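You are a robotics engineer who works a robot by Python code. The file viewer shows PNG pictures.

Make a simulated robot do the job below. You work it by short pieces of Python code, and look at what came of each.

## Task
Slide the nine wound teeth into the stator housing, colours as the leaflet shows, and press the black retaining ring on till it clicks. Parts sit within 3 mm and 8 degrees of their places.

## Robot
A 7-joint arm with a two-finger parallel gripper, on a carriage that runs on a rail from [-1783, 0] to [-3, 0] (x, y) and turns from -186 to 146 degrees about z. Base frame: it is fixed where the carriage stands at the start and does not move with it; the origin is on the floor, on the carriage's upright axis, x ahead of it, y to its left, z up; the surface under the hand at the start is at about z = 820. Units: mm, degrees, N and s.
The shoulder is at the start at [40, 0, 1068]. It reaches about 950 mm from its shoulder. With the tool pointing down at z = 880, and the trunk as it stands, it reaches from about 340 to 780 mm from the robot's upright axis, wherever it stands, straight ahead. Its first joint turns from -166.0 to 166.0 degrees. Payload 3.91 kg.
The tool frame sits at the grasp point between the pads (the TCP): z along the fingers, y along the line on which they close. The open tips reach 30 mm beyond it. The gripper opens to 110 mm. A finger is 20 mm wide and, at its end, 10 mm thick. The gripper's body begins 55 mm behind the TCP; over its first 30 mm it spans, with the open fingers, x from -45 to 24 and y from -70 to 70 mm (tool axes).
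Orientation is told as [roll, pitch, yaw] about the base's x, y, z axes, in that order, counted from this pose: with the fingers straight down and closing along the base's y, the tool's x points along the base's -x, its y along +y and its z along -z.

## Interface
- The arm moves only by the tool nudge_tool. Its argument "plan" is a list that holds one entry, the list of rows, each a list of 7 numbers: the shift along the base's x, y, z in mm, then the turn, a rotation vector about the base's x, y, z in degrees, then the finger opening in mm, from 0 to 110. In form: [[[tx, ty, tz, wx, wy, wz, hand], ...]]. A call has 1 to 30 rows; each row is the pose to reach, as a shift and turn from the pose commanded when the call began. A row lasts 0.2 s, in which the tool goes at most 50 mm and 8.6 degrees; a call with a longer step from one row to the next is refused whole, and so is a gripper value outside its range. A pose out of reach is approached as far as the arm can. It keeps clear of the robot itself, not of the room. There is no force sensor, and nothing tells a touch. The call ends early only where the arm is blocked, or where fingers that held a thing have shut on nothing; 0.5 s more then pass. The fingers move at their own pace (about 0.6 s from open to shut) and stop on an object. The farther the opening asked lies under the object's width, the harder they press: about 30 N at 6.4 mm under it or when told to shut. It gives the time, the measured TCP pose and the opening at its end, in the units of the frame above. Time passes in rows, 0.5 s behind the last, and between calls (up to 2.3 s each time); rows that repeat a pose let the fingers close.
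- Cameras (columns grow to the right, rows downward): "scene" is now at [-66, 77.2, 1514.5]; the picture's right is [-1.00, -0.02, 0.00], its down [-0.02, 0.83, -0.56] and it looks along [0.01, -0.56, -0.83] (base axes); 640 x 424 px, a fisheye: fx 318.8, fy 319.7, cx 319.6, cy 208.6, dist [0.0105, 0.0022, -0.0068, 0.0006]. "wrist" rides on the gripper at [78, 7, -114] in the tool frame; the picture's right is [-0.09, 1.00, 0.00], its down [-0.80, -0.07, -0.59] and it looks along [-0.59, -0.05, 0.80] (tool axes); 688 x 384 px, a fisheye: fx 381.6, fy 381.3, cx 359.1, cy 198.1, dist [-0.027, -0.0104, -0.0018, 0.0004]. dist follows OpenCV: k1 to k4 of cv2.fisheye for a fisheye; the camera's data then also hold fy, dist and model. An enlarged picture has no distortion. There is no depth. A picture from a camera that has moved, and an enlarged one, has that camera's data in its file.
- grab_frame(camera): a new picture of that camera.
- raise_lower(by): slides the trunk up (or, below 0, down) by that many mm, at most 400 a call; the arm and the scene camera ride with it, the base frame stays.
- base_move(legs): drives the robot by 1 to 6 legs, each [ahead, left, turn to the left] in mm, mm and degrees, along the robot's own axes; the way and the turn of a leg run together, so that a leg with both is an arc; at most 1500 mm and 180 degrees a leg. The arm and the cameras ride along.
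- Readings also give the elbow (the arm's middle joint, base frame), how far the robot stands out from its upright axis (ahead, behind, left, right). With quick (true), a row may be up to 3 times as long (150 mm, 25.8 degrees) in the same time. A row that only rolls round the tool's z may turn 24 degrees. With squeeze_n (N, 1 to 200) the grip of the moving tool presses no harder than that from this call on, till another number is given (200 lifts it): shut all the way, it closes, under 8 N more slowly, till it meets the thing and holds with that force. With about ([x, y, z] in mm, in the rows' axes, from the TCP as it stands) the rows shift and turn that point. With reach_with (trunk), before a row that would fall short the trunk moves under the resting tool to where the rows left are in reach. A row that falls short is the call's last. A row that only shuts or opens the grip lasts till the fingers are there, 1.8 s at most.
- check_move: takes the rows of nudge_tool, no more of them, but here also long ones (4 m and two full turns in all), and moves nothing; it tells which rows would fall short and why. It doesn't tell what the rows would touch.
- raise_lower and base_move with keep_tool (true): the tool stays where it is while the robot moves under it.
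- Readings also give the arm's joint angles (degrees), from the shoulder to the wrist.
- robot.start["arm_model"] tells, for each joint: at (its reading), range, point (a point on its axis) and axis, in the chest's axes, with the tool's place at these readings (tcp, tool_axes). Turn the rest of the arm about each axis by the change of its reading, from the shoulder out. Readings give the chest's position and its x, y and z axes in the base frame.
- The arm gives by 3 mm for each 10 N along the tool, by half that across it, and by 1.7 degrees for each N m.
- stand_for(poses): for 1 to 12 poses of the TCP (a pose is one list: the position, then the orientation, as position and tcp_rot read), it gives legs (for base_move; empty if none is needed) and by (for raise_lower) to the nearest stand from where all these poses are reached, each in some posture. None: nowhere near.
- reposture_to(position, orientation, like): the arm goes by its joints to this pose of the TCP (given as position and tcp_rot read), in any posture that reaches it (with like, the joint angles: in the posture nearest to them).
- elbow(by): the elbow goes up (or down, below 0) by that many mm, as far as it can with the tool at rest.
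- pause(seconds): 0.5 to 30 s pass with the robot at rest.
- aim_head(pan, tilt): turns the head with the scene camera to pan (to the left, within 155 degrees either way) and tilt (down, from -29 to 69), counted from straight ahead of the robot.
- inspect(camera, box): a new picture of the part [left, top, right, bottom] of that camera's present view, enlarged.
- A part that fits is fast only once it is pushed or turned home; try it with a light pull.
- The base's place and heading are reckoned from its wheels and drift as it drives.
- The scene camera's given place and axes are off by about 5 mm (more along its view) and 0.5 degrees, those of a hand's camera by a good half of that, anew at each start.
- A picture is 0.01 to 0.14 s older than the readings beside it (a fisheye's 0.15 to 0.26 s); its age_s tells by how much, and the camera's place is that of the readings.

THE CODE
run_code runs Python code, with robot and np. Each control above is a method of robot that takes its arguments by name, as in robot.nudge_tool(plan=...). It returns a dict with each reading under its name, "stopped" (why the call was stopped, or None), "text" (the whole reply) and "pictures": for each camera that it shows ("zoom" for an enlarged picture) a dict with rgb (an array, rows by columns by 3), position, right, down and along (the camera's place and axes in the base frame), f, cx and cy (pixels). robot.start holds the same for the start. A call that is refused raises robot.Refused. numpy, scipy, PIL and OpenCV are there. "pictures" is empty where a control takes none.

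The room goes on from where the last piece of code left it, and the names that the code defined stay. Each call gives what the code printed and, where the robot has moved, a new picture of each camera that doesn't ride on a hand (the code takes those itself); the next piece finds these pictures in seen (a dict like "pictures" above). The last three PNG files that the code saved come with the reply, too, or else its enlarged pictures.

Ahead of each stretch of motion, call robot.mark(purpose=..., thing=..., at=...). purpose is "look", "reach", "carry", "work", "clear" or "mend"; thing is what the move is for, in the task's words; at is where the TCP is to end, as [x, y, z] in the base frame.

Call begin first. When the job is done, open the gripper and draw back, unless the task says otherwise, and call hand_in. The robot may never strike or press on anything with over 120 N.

Request:
begin()

```text
The code runs in /workdir/runs/start0.
clock: 0.0
position: [-20.4, -422.3, 1179.9]
tcp_rot: [0.0, 0.0, -0.1]
grip_width: 109.7
joint angles: [67.7, 5.5, -32.8, 100.7, 3.1, 74.7, -101.2]
elbow: [47.4, -71.1, 1442.9]
trunk travel left (down, up): [-513.0, 77.0]
robot x, y, heading: [-1.5, 0.4, -0.1]
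stands out: [209.0, 1993.0, 220.0, 491.0]
chest position: [1.9, 0.0, 1066.5]
chest axes: [[1.0, 0.0, 0.0], [0.0, 1.0, 0.0], [0.0, 0.0, 1.0]]
head pan, tilt: [-88.8, 56.2]
at 0 s; pictures: scene
```

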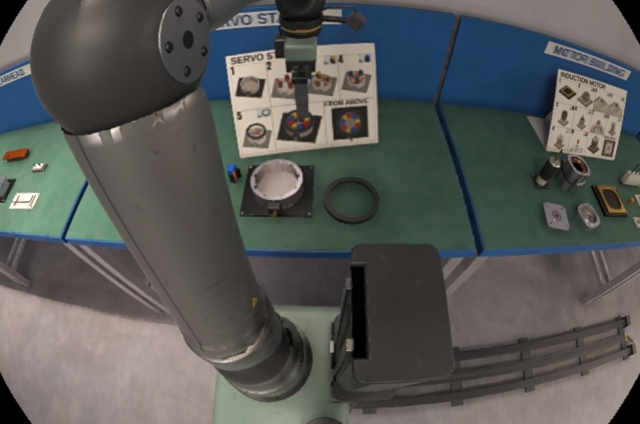

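```python
from PIL import Image
import cv2
print({k:v for k,v in robot.start.items() if k not in('pictures',)})
r=robot.grab_frame(camera='wrist')
p=r['pictures']['wrist']
print({k:v for k,v in p.items() if k!='rgb'})
Image.fromarray(p['rgb']).resize((1376,768),Image.LANCZOS).save('w.png')
r=robot.inspect(camera='scene',box=[215,35,395,165])
z=r['pictures']['zoom'];print({k:v for k,v in z.items() if k!='rgb'},z['rgb'].shape)
Image.fromarray(z['rgb']).save('z1.png')
r=robot.inspect(camera='scene',box=[215,135,395,245])
z=r['pictures']['zoom']
Image.fromarray(z['rgb']).save('z2.png')
```

```text
{'stopped': None, 'text': 'clock: 0.0\nposition: [-20.4, -422.3, 1179.9]\ntcp_rot: [0.0, 0.0, -0.1]\ngrip_width: 109.7\njoint angles: [67.7, 5.5, -32.8, 100.7, 3.1, 74.7, -101.2]\nelbow: [47.4, -71.1, 1442.9]\ntrunk travel left (down, up): [-513.0, 77.0]\nrobot x, y, heading: [-1.5, 0.4, -0.1]\nstands out: [209.0, 1993.0, 220.0, 491.0]\nchest position: [1.9, 0.0, 1066.5]\nchest axes: [[1.0, 0.0, 0.0], [0.0, 1.0, 0.0], [0.0, 0.0, 1.0]]\nhead pan, tilt: [-88.8, 56.2]', 'clock': 0.0, 'position': [-20.4, -422.3, 1179.9], 'tcp_rot': [0.0, 0.0, -0.1], 'grip_width': 109.7, 'joint angles': [67.7, 5.5, -32.8, 100.7, 3.1, 74.7, -101.2], 'elbow': [47.4, -71.1, 1442.9], 'trunk travel left (down, up)': [-513.0, 77.0], 'robot x, y, heading': [-1.5, 0.4, -0.1], 'stands out': [209.0, 1993.0, 220.0, 491.0], 'chest position': [1.9, 0.0, 1066.5], 'chest axes': [[1.0, 0.0, 0.0], [0.0, 1.0, 0.0], [0.0, 0.0, 1.0]], 'head pan, tilt': [-88.8, 56.2], 'arm_model': {'at': [67.71, 5.47, -32.82, 100.74, 3.07, 74.68, -101.23], 'range': [[-164.0, 164.0], [-84.0, 118.0], [-147.0, 147.0], [2.0, 147.0], [-164.0, 164.0], [-115.0, 115.0], [-172.0, 172.0]], 'point': [[40.0, 0.0, -160.0], [40.0, 0.0, 0.0], [44.1, -10.1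, 113.5], [46.8, -70.6, 375.2], [25.2, -189.7, 381.2], [-20.8, -421.3, 316.5], [-20.8, -421.3, 246.5]], 'axis': [[0.0, 0.0, -1.0], [0.9253, 0.3792, 0.0], [0.0362, -0.0883, 0.9954], [0.9822, -0.1805, -0.0517], [-0.1878, -0.946, -0.2643], [0.9809, -0.1947, 0.0], [0.0, 0.0001, -1.0]], 'slides': [False, False, False, False, False, False, False], 'tcp': [-20.8, -421.3, 111.5], 'tool_axes': [[-1.0, -0.0001, 0.0], [-0.0001, 1.0, 0.0001], [0.0, 0.0001, -1.0]]}}
{'position': array([ -98.2, -415. , 1294.4]), 'right': array([0.0883, 0.9961, 0.0015]), 'down': array([ 0.8001, -0.0718,  0.5955]), 'along': array([ 0.5933, -0.0514, -0.8033]), 'f': 381.6, 'cx': 359.1, 'cy': 198.1, 'fy': 381.3, 'dist': array([-0.027 , -0.0104, -0.0018,  0.0004]), 'model': 'fisheye', 'age_s': 0.222}
{'position': array([ -66. ,   77.2, 1514.5]), 'right': array([-0.9998, -0.0213,  0.    ]), 'down': array([-0.0177,  0.8307, -0.5564]), 'along': array([ 0.0119, -0.5563, -0.8309]), 'f': 990.7, 'cx': 374.7, 'cy': 698.0, 'age_s': 0.219} (640, 640, 3)
at 0 s; pictures: w.png, z1.png, z2.png
```

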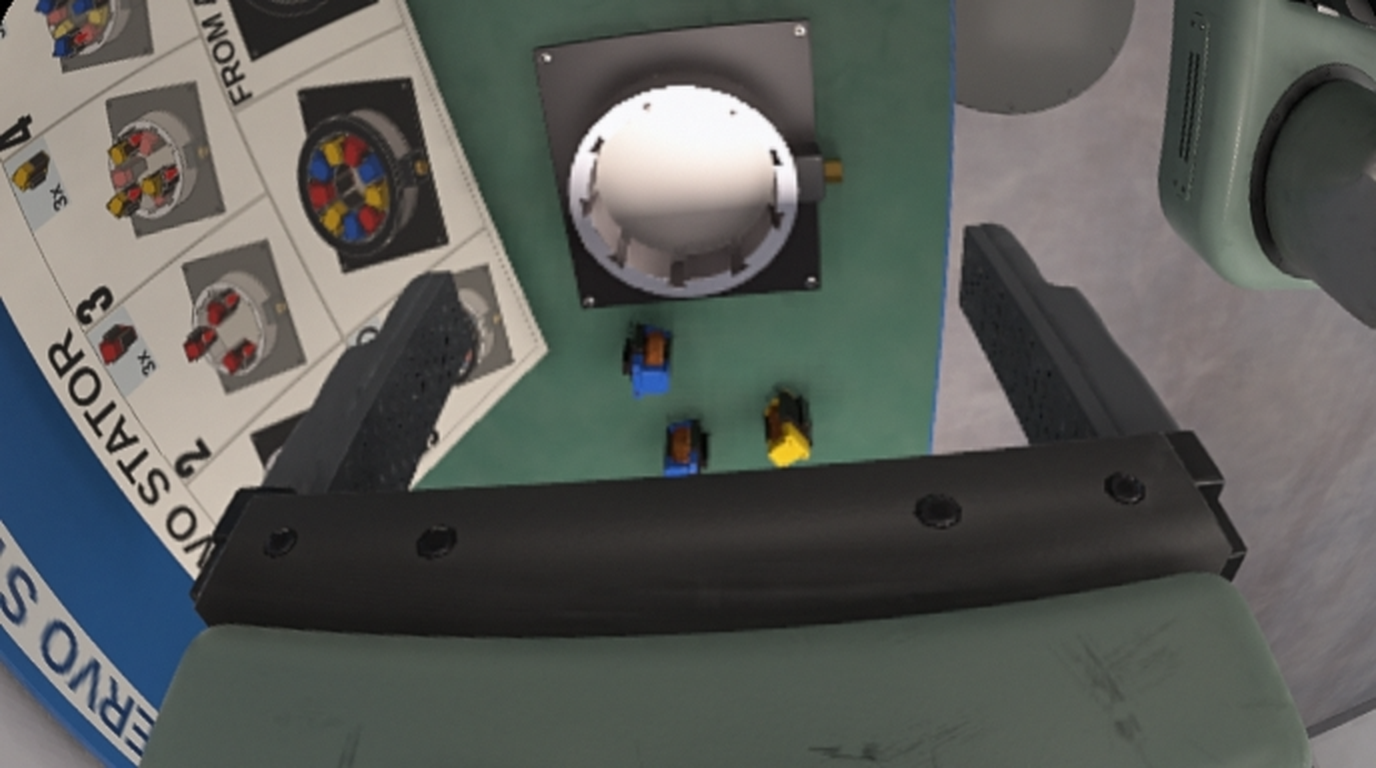

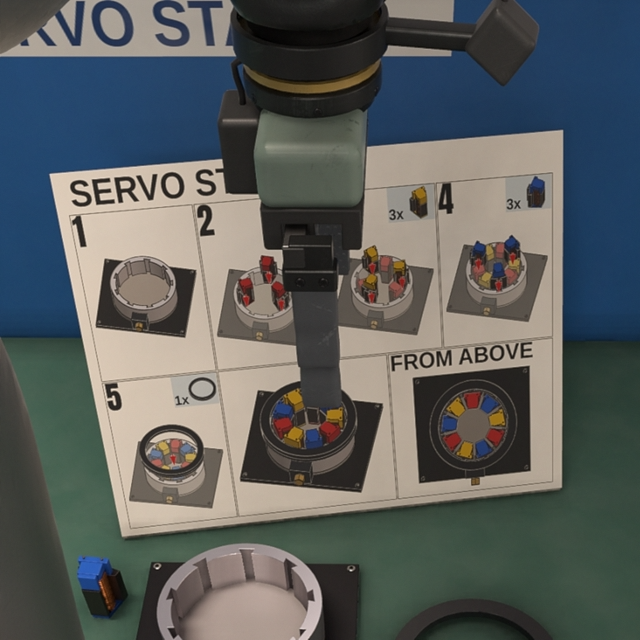

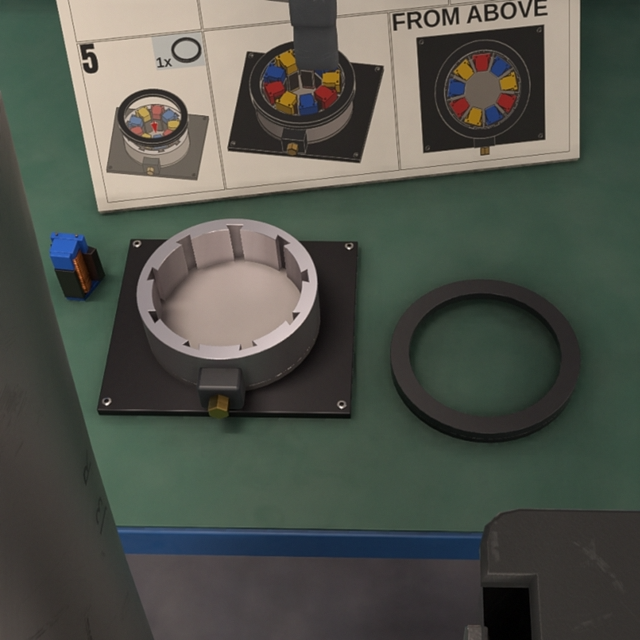

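```python
def zoom(cam,box,name=None,scale=1):
    r=robot.inspect(camera=cam,box=box)
    z=r['pictures']['zoom']
    if name:
        im=Image.fromarray(z['rgb'])
        if scale!=1: im=im.resize((int(im.width*scale),int(im.height*scale)),Image.LANCZOS)
        im.save(name)
    return z
za=zoom('scene',[322,95,378,151],'z1.png',1.5)
zh=zoom('scene',[236,148,320,224],'z2.png',1.5)
zt=zoom('scene',[218,157,248,187],'z3.png',1.5)
for z in (za,zh,zt): print({k:v for k,v in z.items() if k!='rgb'},z['rgb'].shape)
```

```text
{'position': array([ -66. ,   77.2, 1514.5]), 'right': array([-0.9998, -0.0213,  0.    ]), 'down': array([-0.0177,  0.8307, -0.5564]), 'along': array([ 0.0119, -0.5563, -0.8309]), 'f': 2387.5, 'cx': 80.4, 'cy': 984.9, 'age_s': 0.219} (640, 640, 3)
{'position': array([ -66. ,   77.2, 1514.5]), 'right': array([-0.9998, -0.0213,  0.    ]), 'down': array([-0.0177,  0.8307, -0.5564]), 'along': array([ 0.0119, -0.5563, -0.8309]), 'f': 2344.5, 'cx': 636.7, 'cy': 492.2, 'age_s': 0.219} (640, 640, 3)
{'position': array([ -66. ,   77.2, 1514.5]), 'right': array([-0.9998, -0.0213,  0.    ]), 'down': array([-0.0177,  0.8307, -0.5564]), 'along': array([ 0.0119, -0.5563, -0.8309]), 'f': 2387.5, 'cx': 989.7, 'cy': 603.0, 'age_s': 0.219} (640, 640, 3)
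at 0 s; pictures: z1.png, z2.png, z3.png
```

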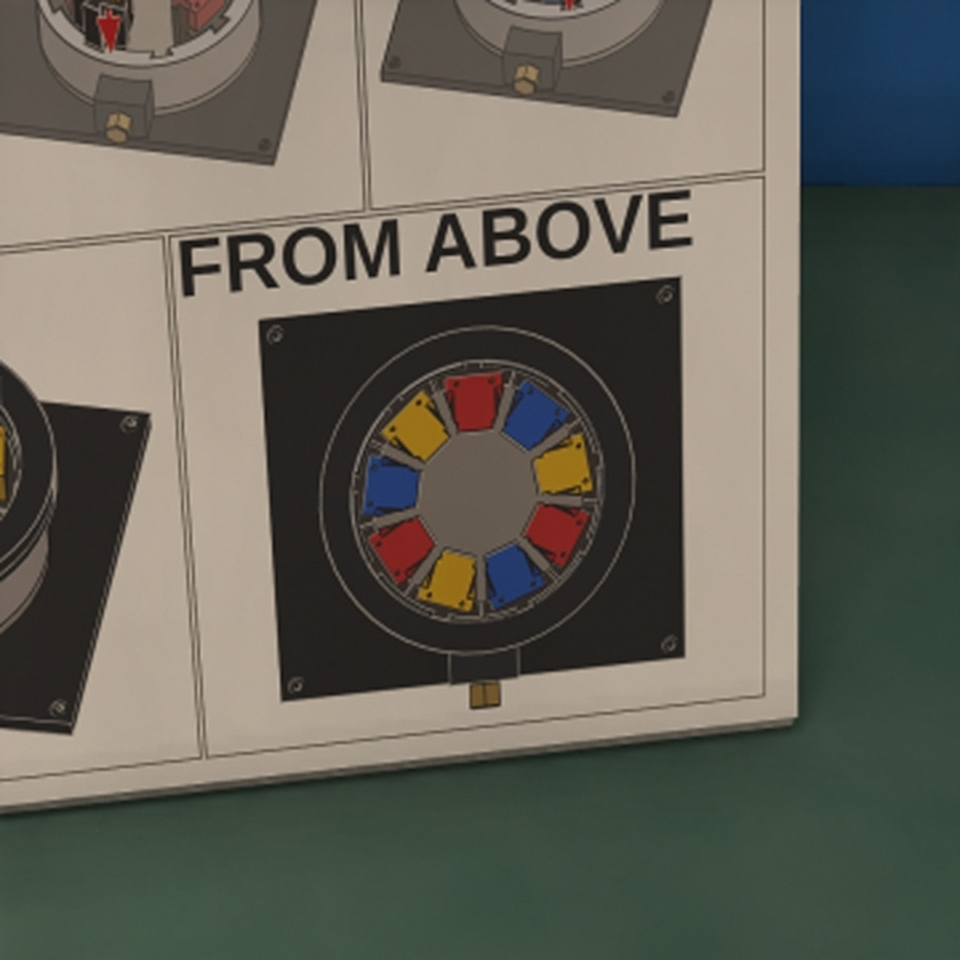

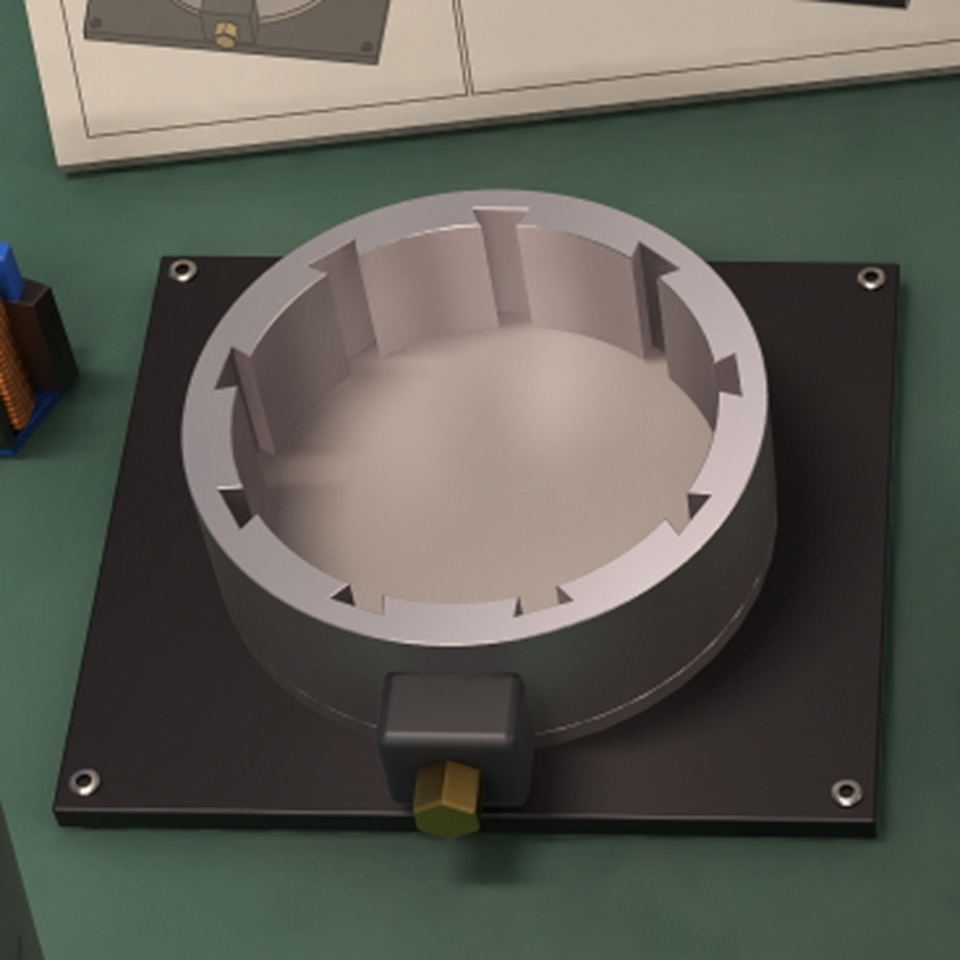

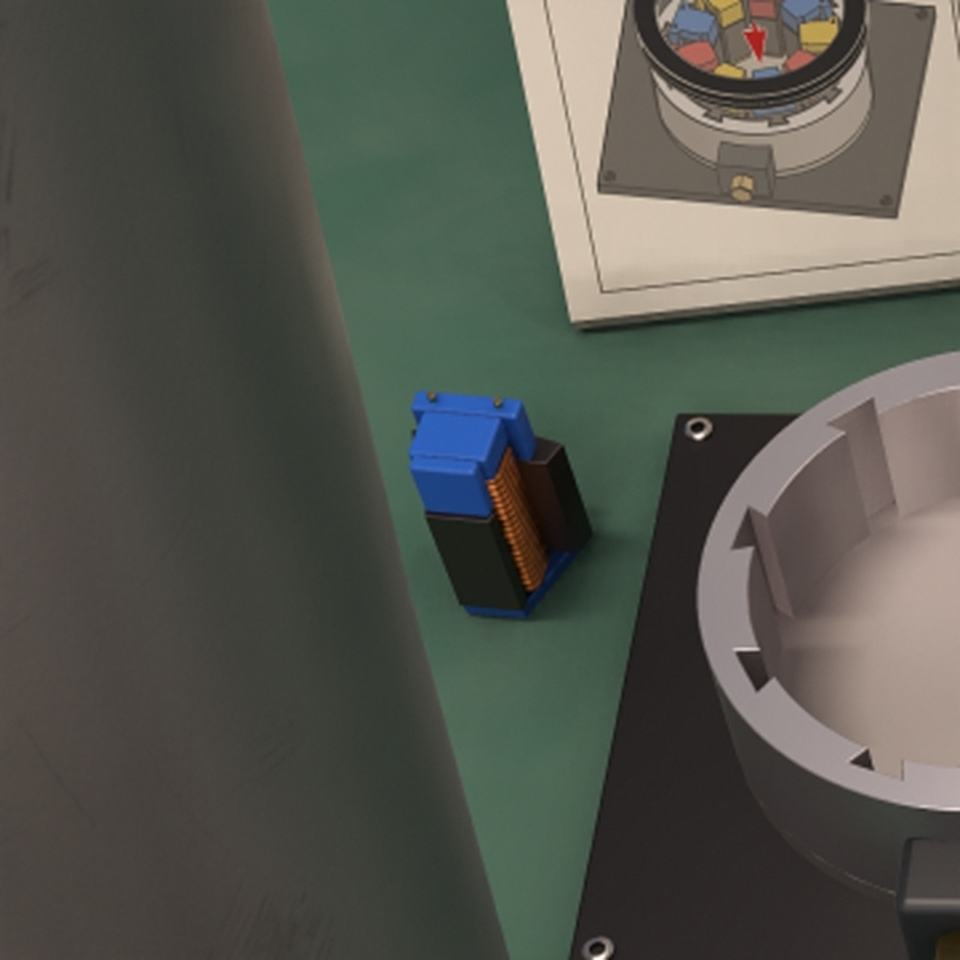

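```python
zb=zoom('scene',[268,52,328,106],'z1.png',1.5)
zc=zoom('scene',[312,50,376,104],'z2.png',1.5)
zw=zoom('wrist',[300,145,420,245],'z3.png',1.5)
print({k:v for k,v in zw.items() if k!='rgb'},zw['rgb'].shape)
```

```text
{'position': array([ -98.2, -415. , 1294.4]), 'right': array([0.0883, 0.9961, 0.0015]), 'down': array([ 0.8001, -0.0718,  0.5955]), 'along': array([ 0.5933, -0.0514, -0.8033]), 'f': 2153.7, 'cx': 338.6, 'cy': 362.1, 'age_s': 0.222} (688, 688, 3)
at 0 s; pictures: z1.png, z2.png, z3.png
```

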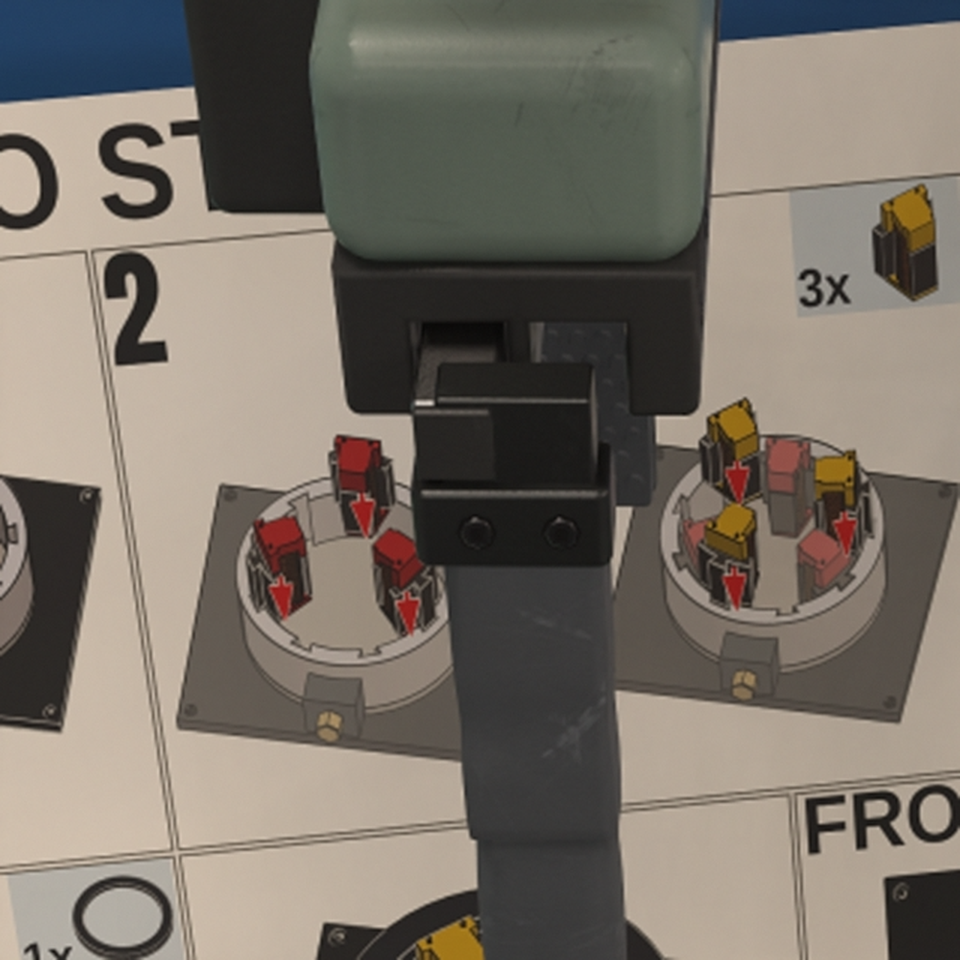

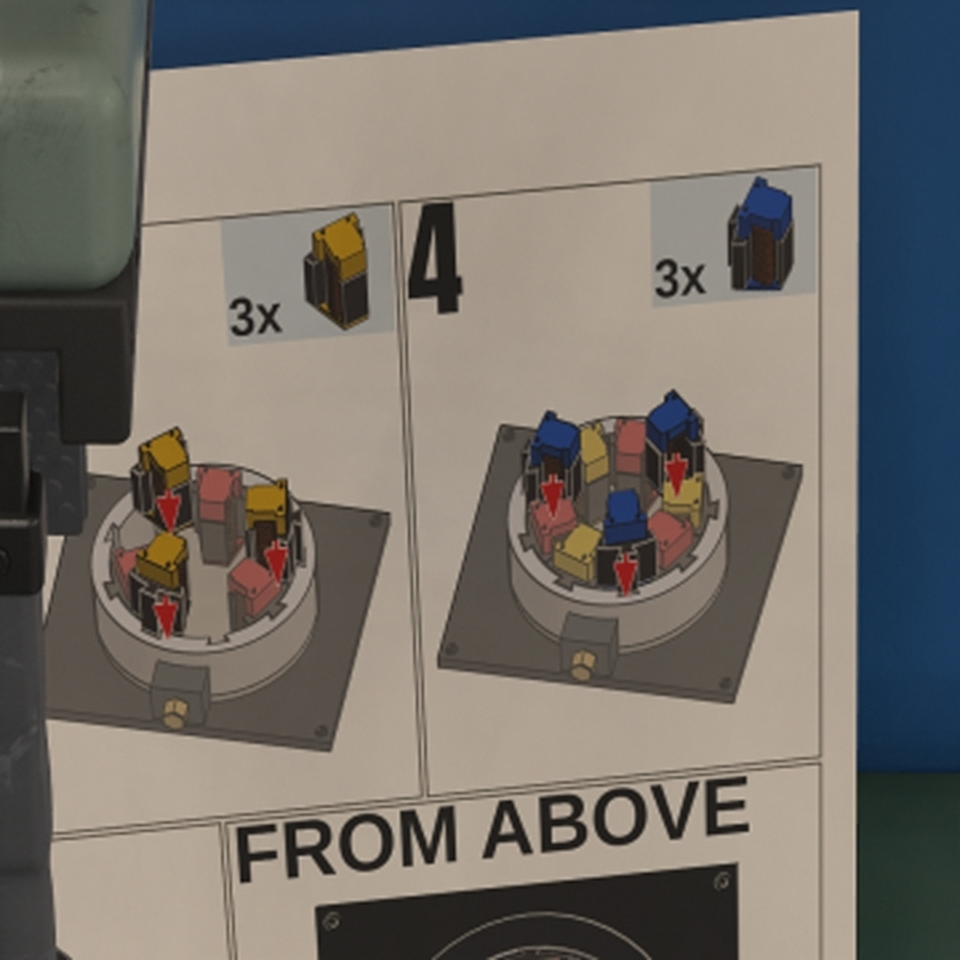

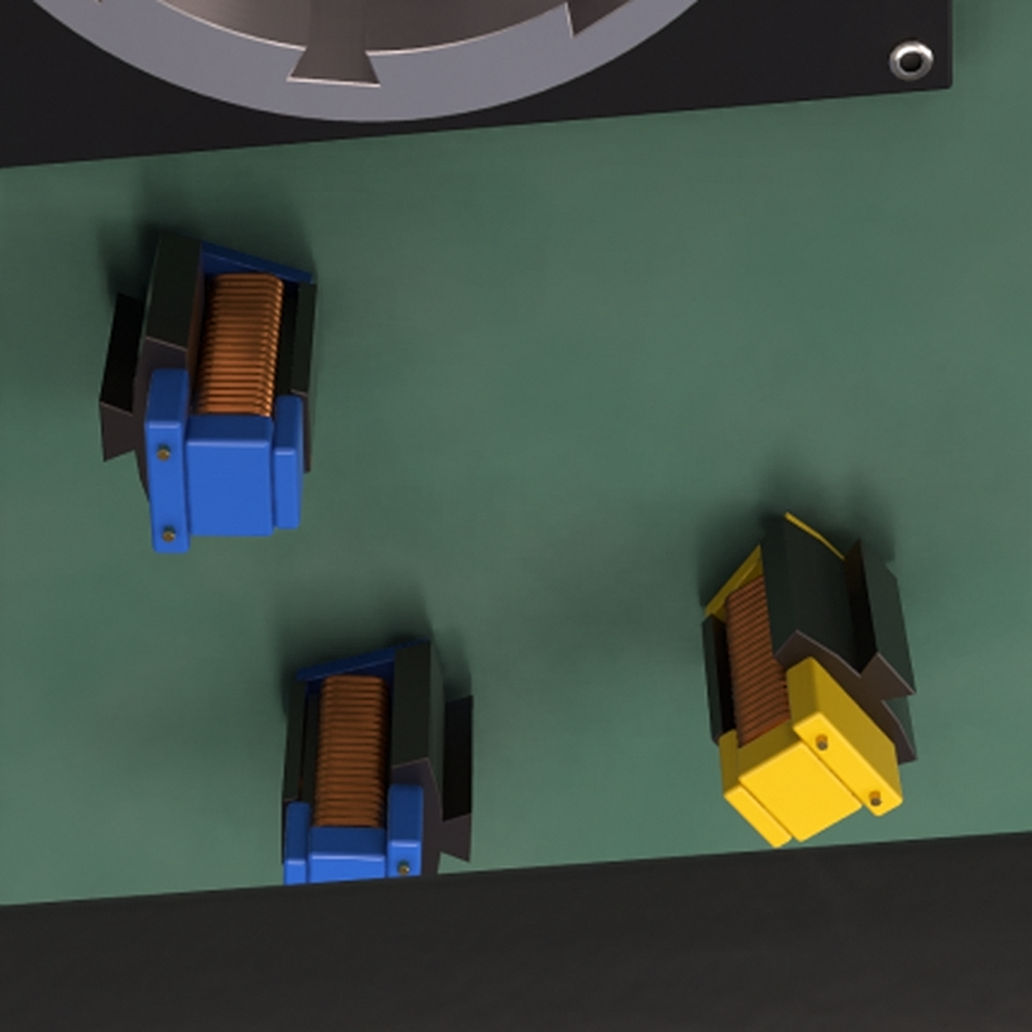

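```python
def ray(c,u,v):
    x=(u-c['cx'])/c['f']; y=(v-c['cy'])/c.get('fy',c['f'])
    if c.get('model')=='fisheye':
        td=np.hypot(x,y); t=td; k=c['dist']
        for _ in range(20):
            t=td/(1+k[0]*t**2+k[1]*t**4+k[2]*t**6+k[3]*t**8)
        s=np.sin(t)/max(td,1e-9)
        d=x*s*np.array(c['right'])+y*s*np.array(c['down'])+np.cos(t)*np.array(c['along'])
    else:
        d=x*np.array(c['right'])+y*np.array(c['down'])+np.array(c['along'])
    return d/np.linalg.norm(d)
def onz(c,u,v,z):
    d=ray(c,u,v);o=np.array(c['position']);return o+d*(z-o[2])/d[2]
def proj(c,P):
    P=np.atleast_2d(P)-np.array(c['position'])
    X=P@np.array(c['right']);Y=P@np.array(c['down']);Z=P@np.array(c['along'])
    if c.get('model')=='fisheye':
        r=np.hypot(X,Y);t=np.arctan2(r,Z);k=c['dist']
        td=t*(1+k[0]*t**2+k[1]*t**4+k[2]*t**6+k[3]*t**8)
        x=X/r*td;y=Y/r*td
    else: x=X/Z;y=Y/Z
    return np.c_[c['cx']+c['f']*x,c['cy']+c.get('fy',c['f'])*y]
def tri(obs):
    A=np.zeros((3,3));b=np.zeros(3)
    for c,u,v in obs:
        d=ray(c,u,v);M=np.eye(3)-np.outer(d,d);A+=M;b+=M@np.array(c['position'])
    P=np.linalg.solve(A,b)
    return P,[round(float(np.linalg.norm(np.cross(P-np.array(c['position']),ray(c,u,v)))),2) for c,u,v in obs]
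zwh=zoom('wrist',[262,2,426,160],'z1.png',1.5)
print({k:v for k,v in zwh.items() if k!='rgb'},zwh['rgb'].shape)
zwh2=zoom('wrist',[282,36,402,156],'z2.png',1.5)
zr=zoom('scene',[318,168,384,232],'z3.png',1.5)
W0=p
```

```text
{'position': array([ -98.2, -415. , 1294.4]), 'right': array([0.0883, 0.9961, 0.0015]), 'down': array([ 0.8001, -0.0718,  0.5955]), 'along': array([ 0.5933, -0.0514, -0.8033]), 'f': 1411.5, 'cx': 409.8, 'cy': 829.1, 'age_s': 0.222} (688, 688, 3)
at 0 s; pictures: z1.png, z2.png, z3.png
```

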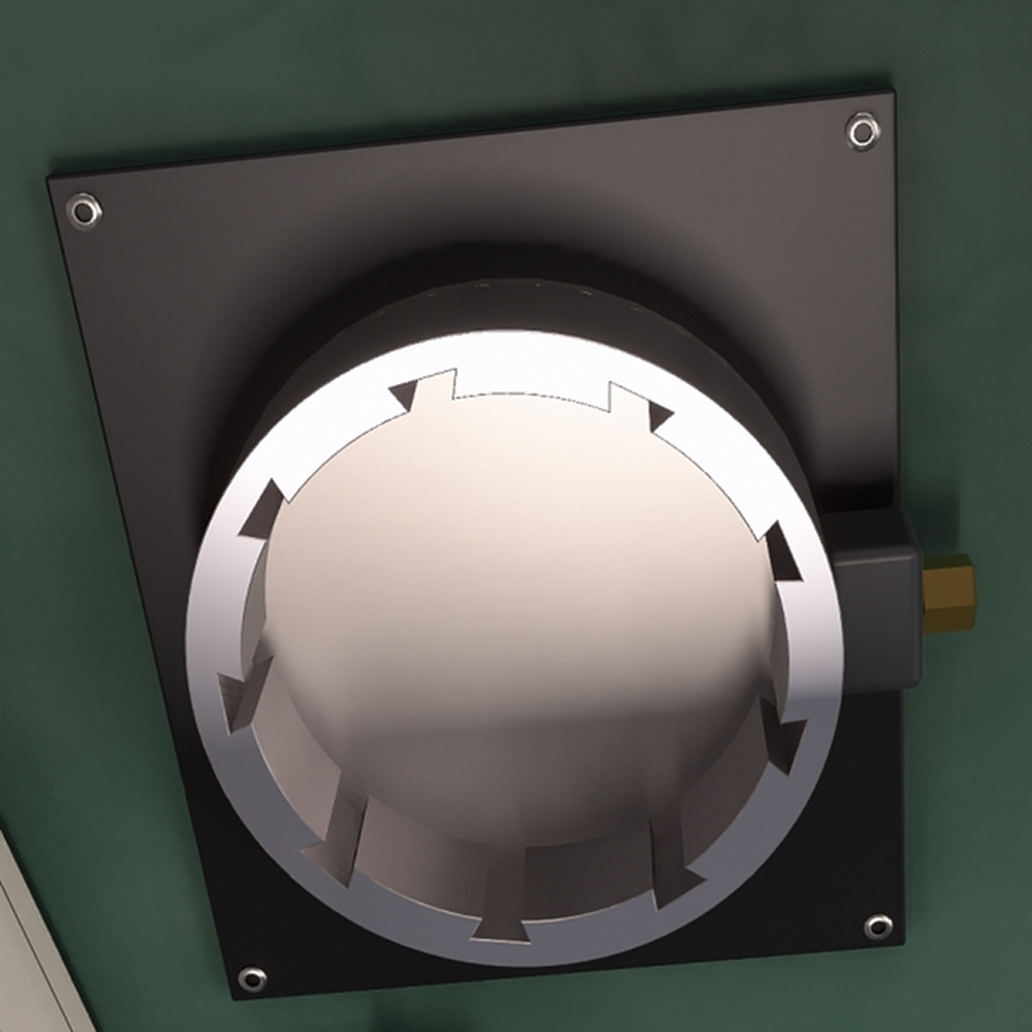

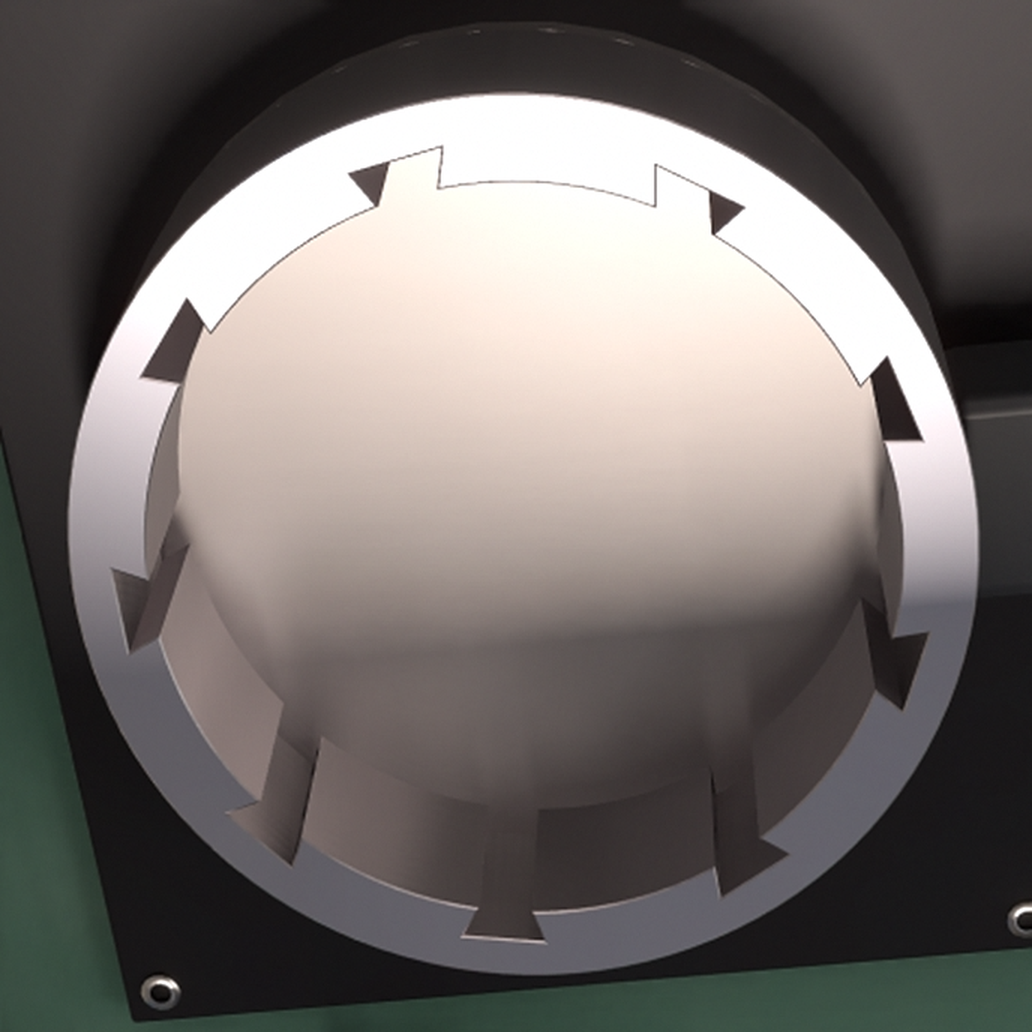

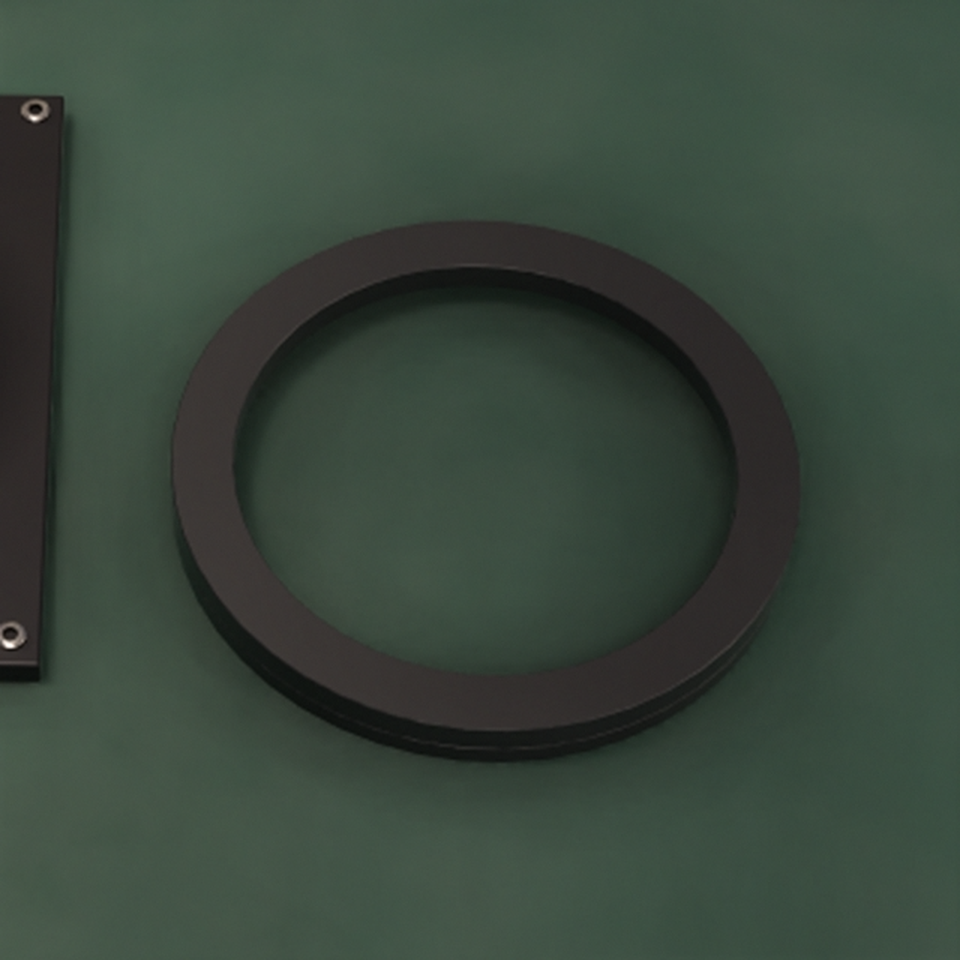

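```python
def S(c,u,v,s=1.5): return (c,(u+.5)/s-.5,(v+.5)/s-.5)
np.set_printoptions(precision=2,suppress=True,linewidth=150)
scr={'pm':((182,270),(252,979)),'mm':((871,278),(84,211)),'pp':((84,781),(878,926)),'mp':((846,792),(862,131))}
for k,(a,b) in scr.items(): print(k,tri([S(zh,*a),S(zwh,*b)]))
# slots, going from -y toward +x (CCW from above); each (cw corner, ccw corner)
sl_w=[((111,568),(130,653)),((227,812),(292,866)),((462,937),(547,941)),((722,898),(790,854)),((904,711),(928,632)),((923,441),(888,356)),((745,207),(656,164)),((443,146),(348,173)),((187,298),(140,378))]
sl_s=[((529,209),(473,207)),((357,240),(310,266)),((233,346),(215,389)),((218,488),(240,529)),((330,597),(383,614)),((518,616),(573,601)),((680,535),(711,495)),((741,395),(735,353)),((679,269),(639,242))]
for i in range(9):
    for j in range(2): print(i,j,tri([S(zh,*sl_s[i][j]),S(zwh2,*sl_w[i][j])]))
print('pins',tri([S(zt,432,397),S(zw,168,535)]),tri([S(zt,498,402),S(zw,163,453)]))
print('core top corner',tri([S(zt,563,446),S(zw,146,338)]),tri([S(zt,546,463),S(zw,186,348)]))
print('base front',tri([S(zt,527,617),S(zw,313,274)]))
```

```text
pm (array([ 150.38, -526.11,  828.94]), [4.46, 4.46])
mm (array([ -26.2 , -527.56,  826.82]), [5.29, 5.29])
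pp (array([ 151.66, -370.33,  825.23]), [4.23, 4.23])
mp (array([ -25.95, -371.05,  823.5 ]), [4.97, 4.97])
0 0 (array([  55.28, -509.52,  871.87]), [4.71, 4.71])
0 1 (array([  68.66, -509.15,  872.68]), [4.49, 4.49])
1 0 (array([  96.26, -499.16,  871.65]), [4.74, 4.74])
1 1 (array([ 106.56, -490.52,  871.68]), [4.65, 4.65])
2 0 (array([ 121.84, -465.27,  871.32]), [4.59, 4.59])
2 1 (array([ 124.05, -451.75,  871.35]), [4.33, 4.33])
3 0 (array([ 119.55, -423.03,  870.13]), [4.24, 4.24])
3 1 (array([ 113.05, -411.66,  869.46]), [4.24, 4.24])
4 0 (array([  90.14, -392.63,  869.41]), [4.33, 4.33])
4 1 (array([  77.77, -388.47,  868.82]), [4.4, 4.4])
5 0 (array([  47.57, -388.19,  869.28]), [4.89, 4.89])
5 1 (array([  35.28, -392.85,  868.66]), [4.58, 4.58])
6 0 (array([  12.45, -411.89,  868.88]), [4.86, 4.86])
6 1 (array([   5.9 , -423.83,  868.5 ]), [4.69, 4.69])
7 0 (array([   0.52, -452.8 ,  869.84]), [4.76, 4.76])
7 1 (array([   2.89, -466.39,  869.14]), [4.93, 4.93])
8 0 (array([  17.53, -491.42,  870.66]), [4.71, 4.71])
8 1 (array([  27.94, -500.11,  870.7 ]), [4.86, 4.86])
pins (array([ 200.38, -494.53,  874.69]), [4.15, 4.15]) (array([ 184.26, -492.91,  874.96]), [4.1, 4.1])
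core top corner (array([ 173.58, -495.5 ,  856.81]), [4.64, 4.64]) (array([ 176.35, -489.54,  857.01]), [4.25, 4.25])
base front (array([ 186.85, -472.06,  819.31]), [4.71, 4.71])
at 0 s; pictures: none, as the robot has not moved
```

```python
zf1=zoom('wrist',[130,120,260,250],'z1.png',1.5)
zf2=zoom('wrist',[465,100,595,230],'z2.png',1.5)
zg=zoom('scene',[268,52,338,122],'z3.png',1.5)
for z in (zf1,zf2,zg): print({k:v for k,v in z.items() if k!='rgb'},z['rgb'].shape)
from scipy.spatial.transform import Rotation as Rot
R0=np.diag([-1.,1,-1])
def Rtool(rpy): return Rot.from_euler('xyz',rpy,degrees=True).as_matrix()@R0
P0=np.array(robot.start['position']);Rs=Rtool(robot.start['tcp_rot'])
for z,s in((zf1,-1),(zf2,1)):
    print(proj(z,[P0+Rs@np.array([x,s*54.85,30]) for x in(-10,10)])*1.5)
print(proj(zg,[P0+Rs@np.array([x,64.85,30]) for x in(-10,10)])*1.5)
print(r.keys()); print(r['text'])
```

```text
{'position': array([ -98.2, -415. , 1294.4]), 'right': array([0.09, 1.  , 0.  ]), 'down': array([ 0.8 , -0.07,  0.6 ]), 'along': array([ 0.59, -0.05, -0.8 ]), 'f': 1555.5, 'cx': 1102.0, 'cy': 408.1, 'age_s': 0.222} (688, 688, 3)
{'position': array([ -98.2, -415. , 1294.4]), 'right': array([0.09, 1.  , 0.  ]), 'down': array([ 0.8 , -0.07,  0.6 ]), 'along': array([ 0.59, -0.05, -0.8 ]), 'f': 1496.5, 'cx': -428.7, 'cy': 502.7, 'age_s': 0.222} (688, 688, 3)
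{'position': array([ -66. ,   77.2, 1514.5]), 'right': array([-1.  , -0.02,  0.  ]), 'down': array([-0.02,  0.83, -0.56]), 'along': array([ 0.01, -0.56, -0.83]), 'f': 2387.5, 'cx': 456.9, 'cy': 1292.1, 'age_s': 0.219} (640, 640, 3)
[[912.09 456.69]
 [831.61 210.91]]
[[100.2  494.93]
 [132.26 241.53]]
[[380.4  892.82]
 [511.61 894.84]]
dict_keys(['stopped', 'text', '3.39 times; it has an f, cx and cy of its own', 'pictures'])
3.39 times; it has an f, cx and cy of its own
at 0 s; pictures: z1.png, z2.png, z3.png
```

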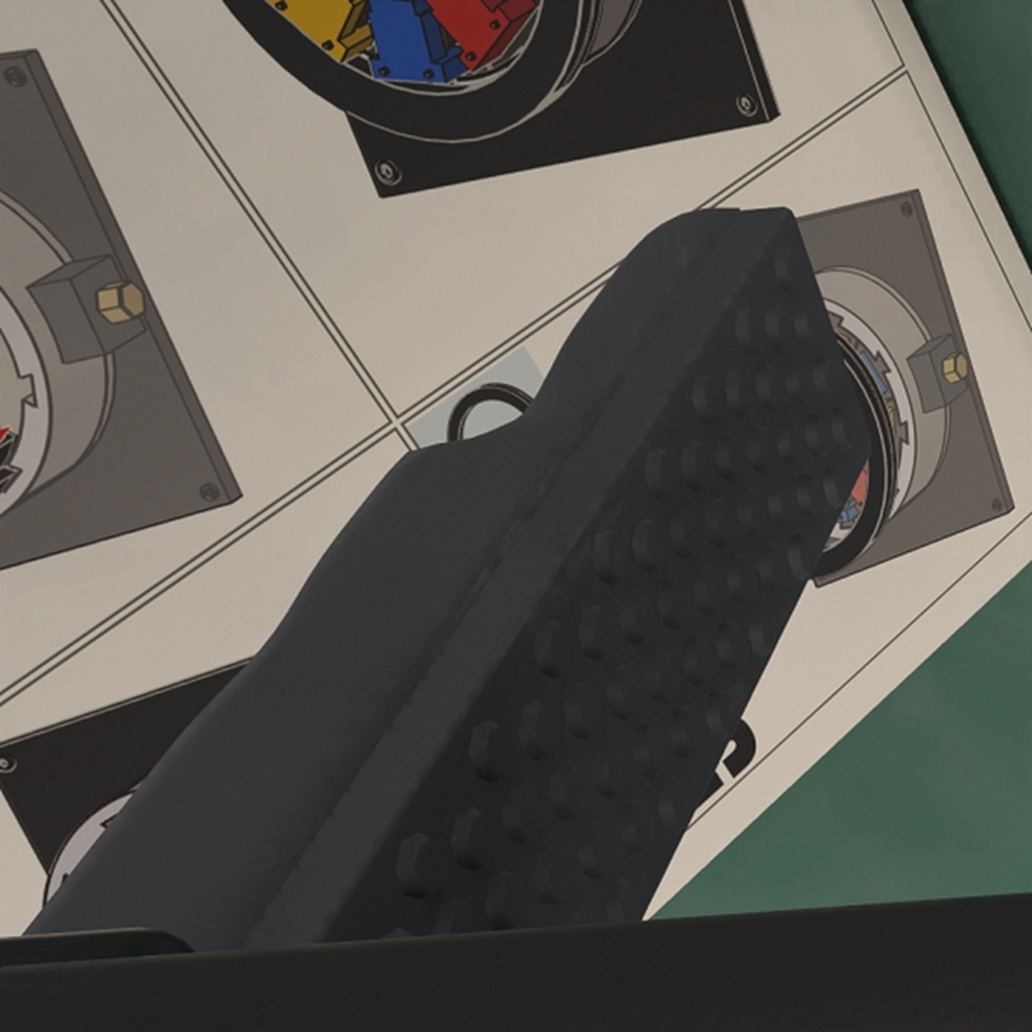

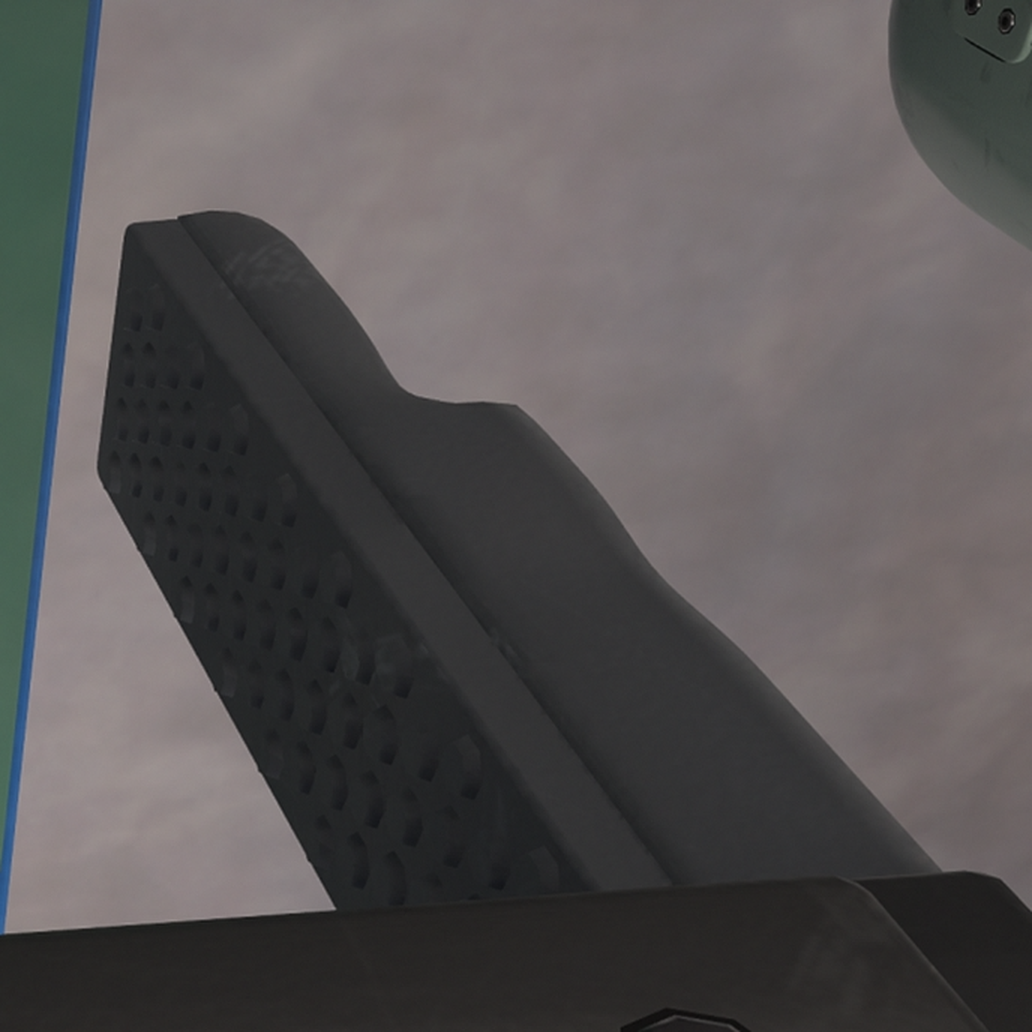

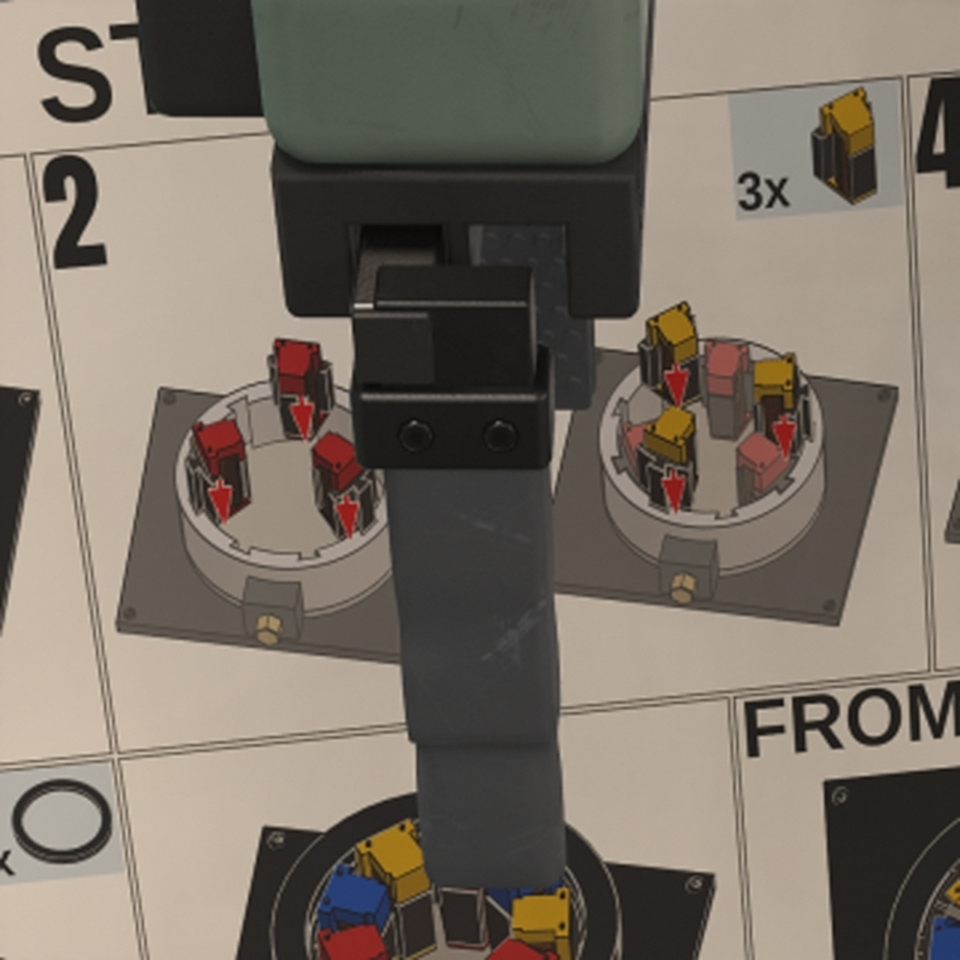

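```python
from scipy.optimize import least_squares
from scipy.interpolate import PchipInterpolator
from scipy.ndimage import gaussian_filter1d, map_coordinates, gaussian_filter
CMD={'p':P0.copy(),'R':Rot.from_euler('xyz',[0,0,-0.1],degrees=True),'g':110.}
LAST={'r':robot.start}
LOG=[]
def send(poses,**kw):
    # poses: list of (pos, Rot, grip), absolute
    rows=[[*map(float,(np.array(p)-CMD['p'])),*map(float,(R*CMD['R'].inv()).as_rotvec(degrees=True)),float(g)] for p,R,g in poses]
    r=robot.nudge_tool(plan=[rows],**kw)
    CMD['p']=np.array(poses[-1][0],float);CMD['R']=poses[-1][1];CMD['g']=poses[-1][2]
    LAST['r']=r;LOG.append((CMD['p'].copy(),CMD['R'],{k:v for k,v in r.items() if k!='pictures'}))
    print('rows',len(rows),'cmd',CMD['p'],CMD['R'].as_euler('xyz',degrees=True),'| got',r['position'],r['tcp_rot'],'g',r['grip_width'],'j',r['joint angles'],'stopped',r['stopped'],'t',r['clock'])
    return r
def Rz(a): return Rot.from_euler('z',a,degrees=True)
def ease(n):
    t=np.arange(1,n+1)/n
    return t-np.sin(2*np.pi*t)/(2*np.pi)*0.7
def line(p,R=None,g=None,n=None,v=38,frm=None):
    p0,Ra,g0=frm if frm else (CMD['p'],CMD['R'],CMD['g'])
    R=Ra if R is None else R; g=g0 if g is None else g
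    w=(R*Ra.inv()).as_rotvec(degrees=True);d=np.array(p)-p0
    if n is None: n=int(max(2,np.ceil(np.linalg.norm(d)*1.7/v),np.ceil(np.linalg.norm(w)*1.7/8.4)))
    return [(p0+d*s,Rot.from_rotvec(w*s,degrees=True)*Ra,g) for s in ease(n)]
robot.mark(purpose='reach',thing='wound teeth',at=[205,-440,1100])
r=send(line([205,-440,1100],Rz(0),110,v=48))
print(r['text'])
W1=robot.grab_frame(camera='wrist')['pictures']['wrist']
Image.fromarray(W1['rgb']).resize((1376,768),Image.LANCZOS).save('w.png')
```

```text
rows 9 cmd [ 205. -440. 1100.] [0. 0. 0.] | got [205.1, -437.8, 1098.7] [0.0, 0.0, -0.1] g 109.7 j [51.0, 15.0, -21.8, 101.9, 6.1, 64.3, -74.7] stopped None t 2.2
clock: 2.2
position: [205.1, -437.8, 1098.7]
tcp_rot: [0.0, 0.0, -0.1]
grip_width: 109.7
joint angles: [51.0, 15.0, -21.8, 101.9, 6.1, 64.3, -74.7]
elbow: [111.6, -110.6, 1428.3]
joints allow a turn about the tool's z of: [300.0, -100.0]
trunk travel left (down, up): [-513.0, 77.0]
robot x, y, heading: [-1.5, 0.4, -0.1]
stands out: [253.0, 1993.0, 220.0, 509.0]
chest position: [2.0, 0.0, 1066.5]
chest axes: [[1.0, 0.0, -0.0001], [0.0, 1.0, 0.0], [0.0001, 0.0, 1.0]]
head pan, tilt: [-88.8, 56.2]
at 2 s; pictures: scene, w.png
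```

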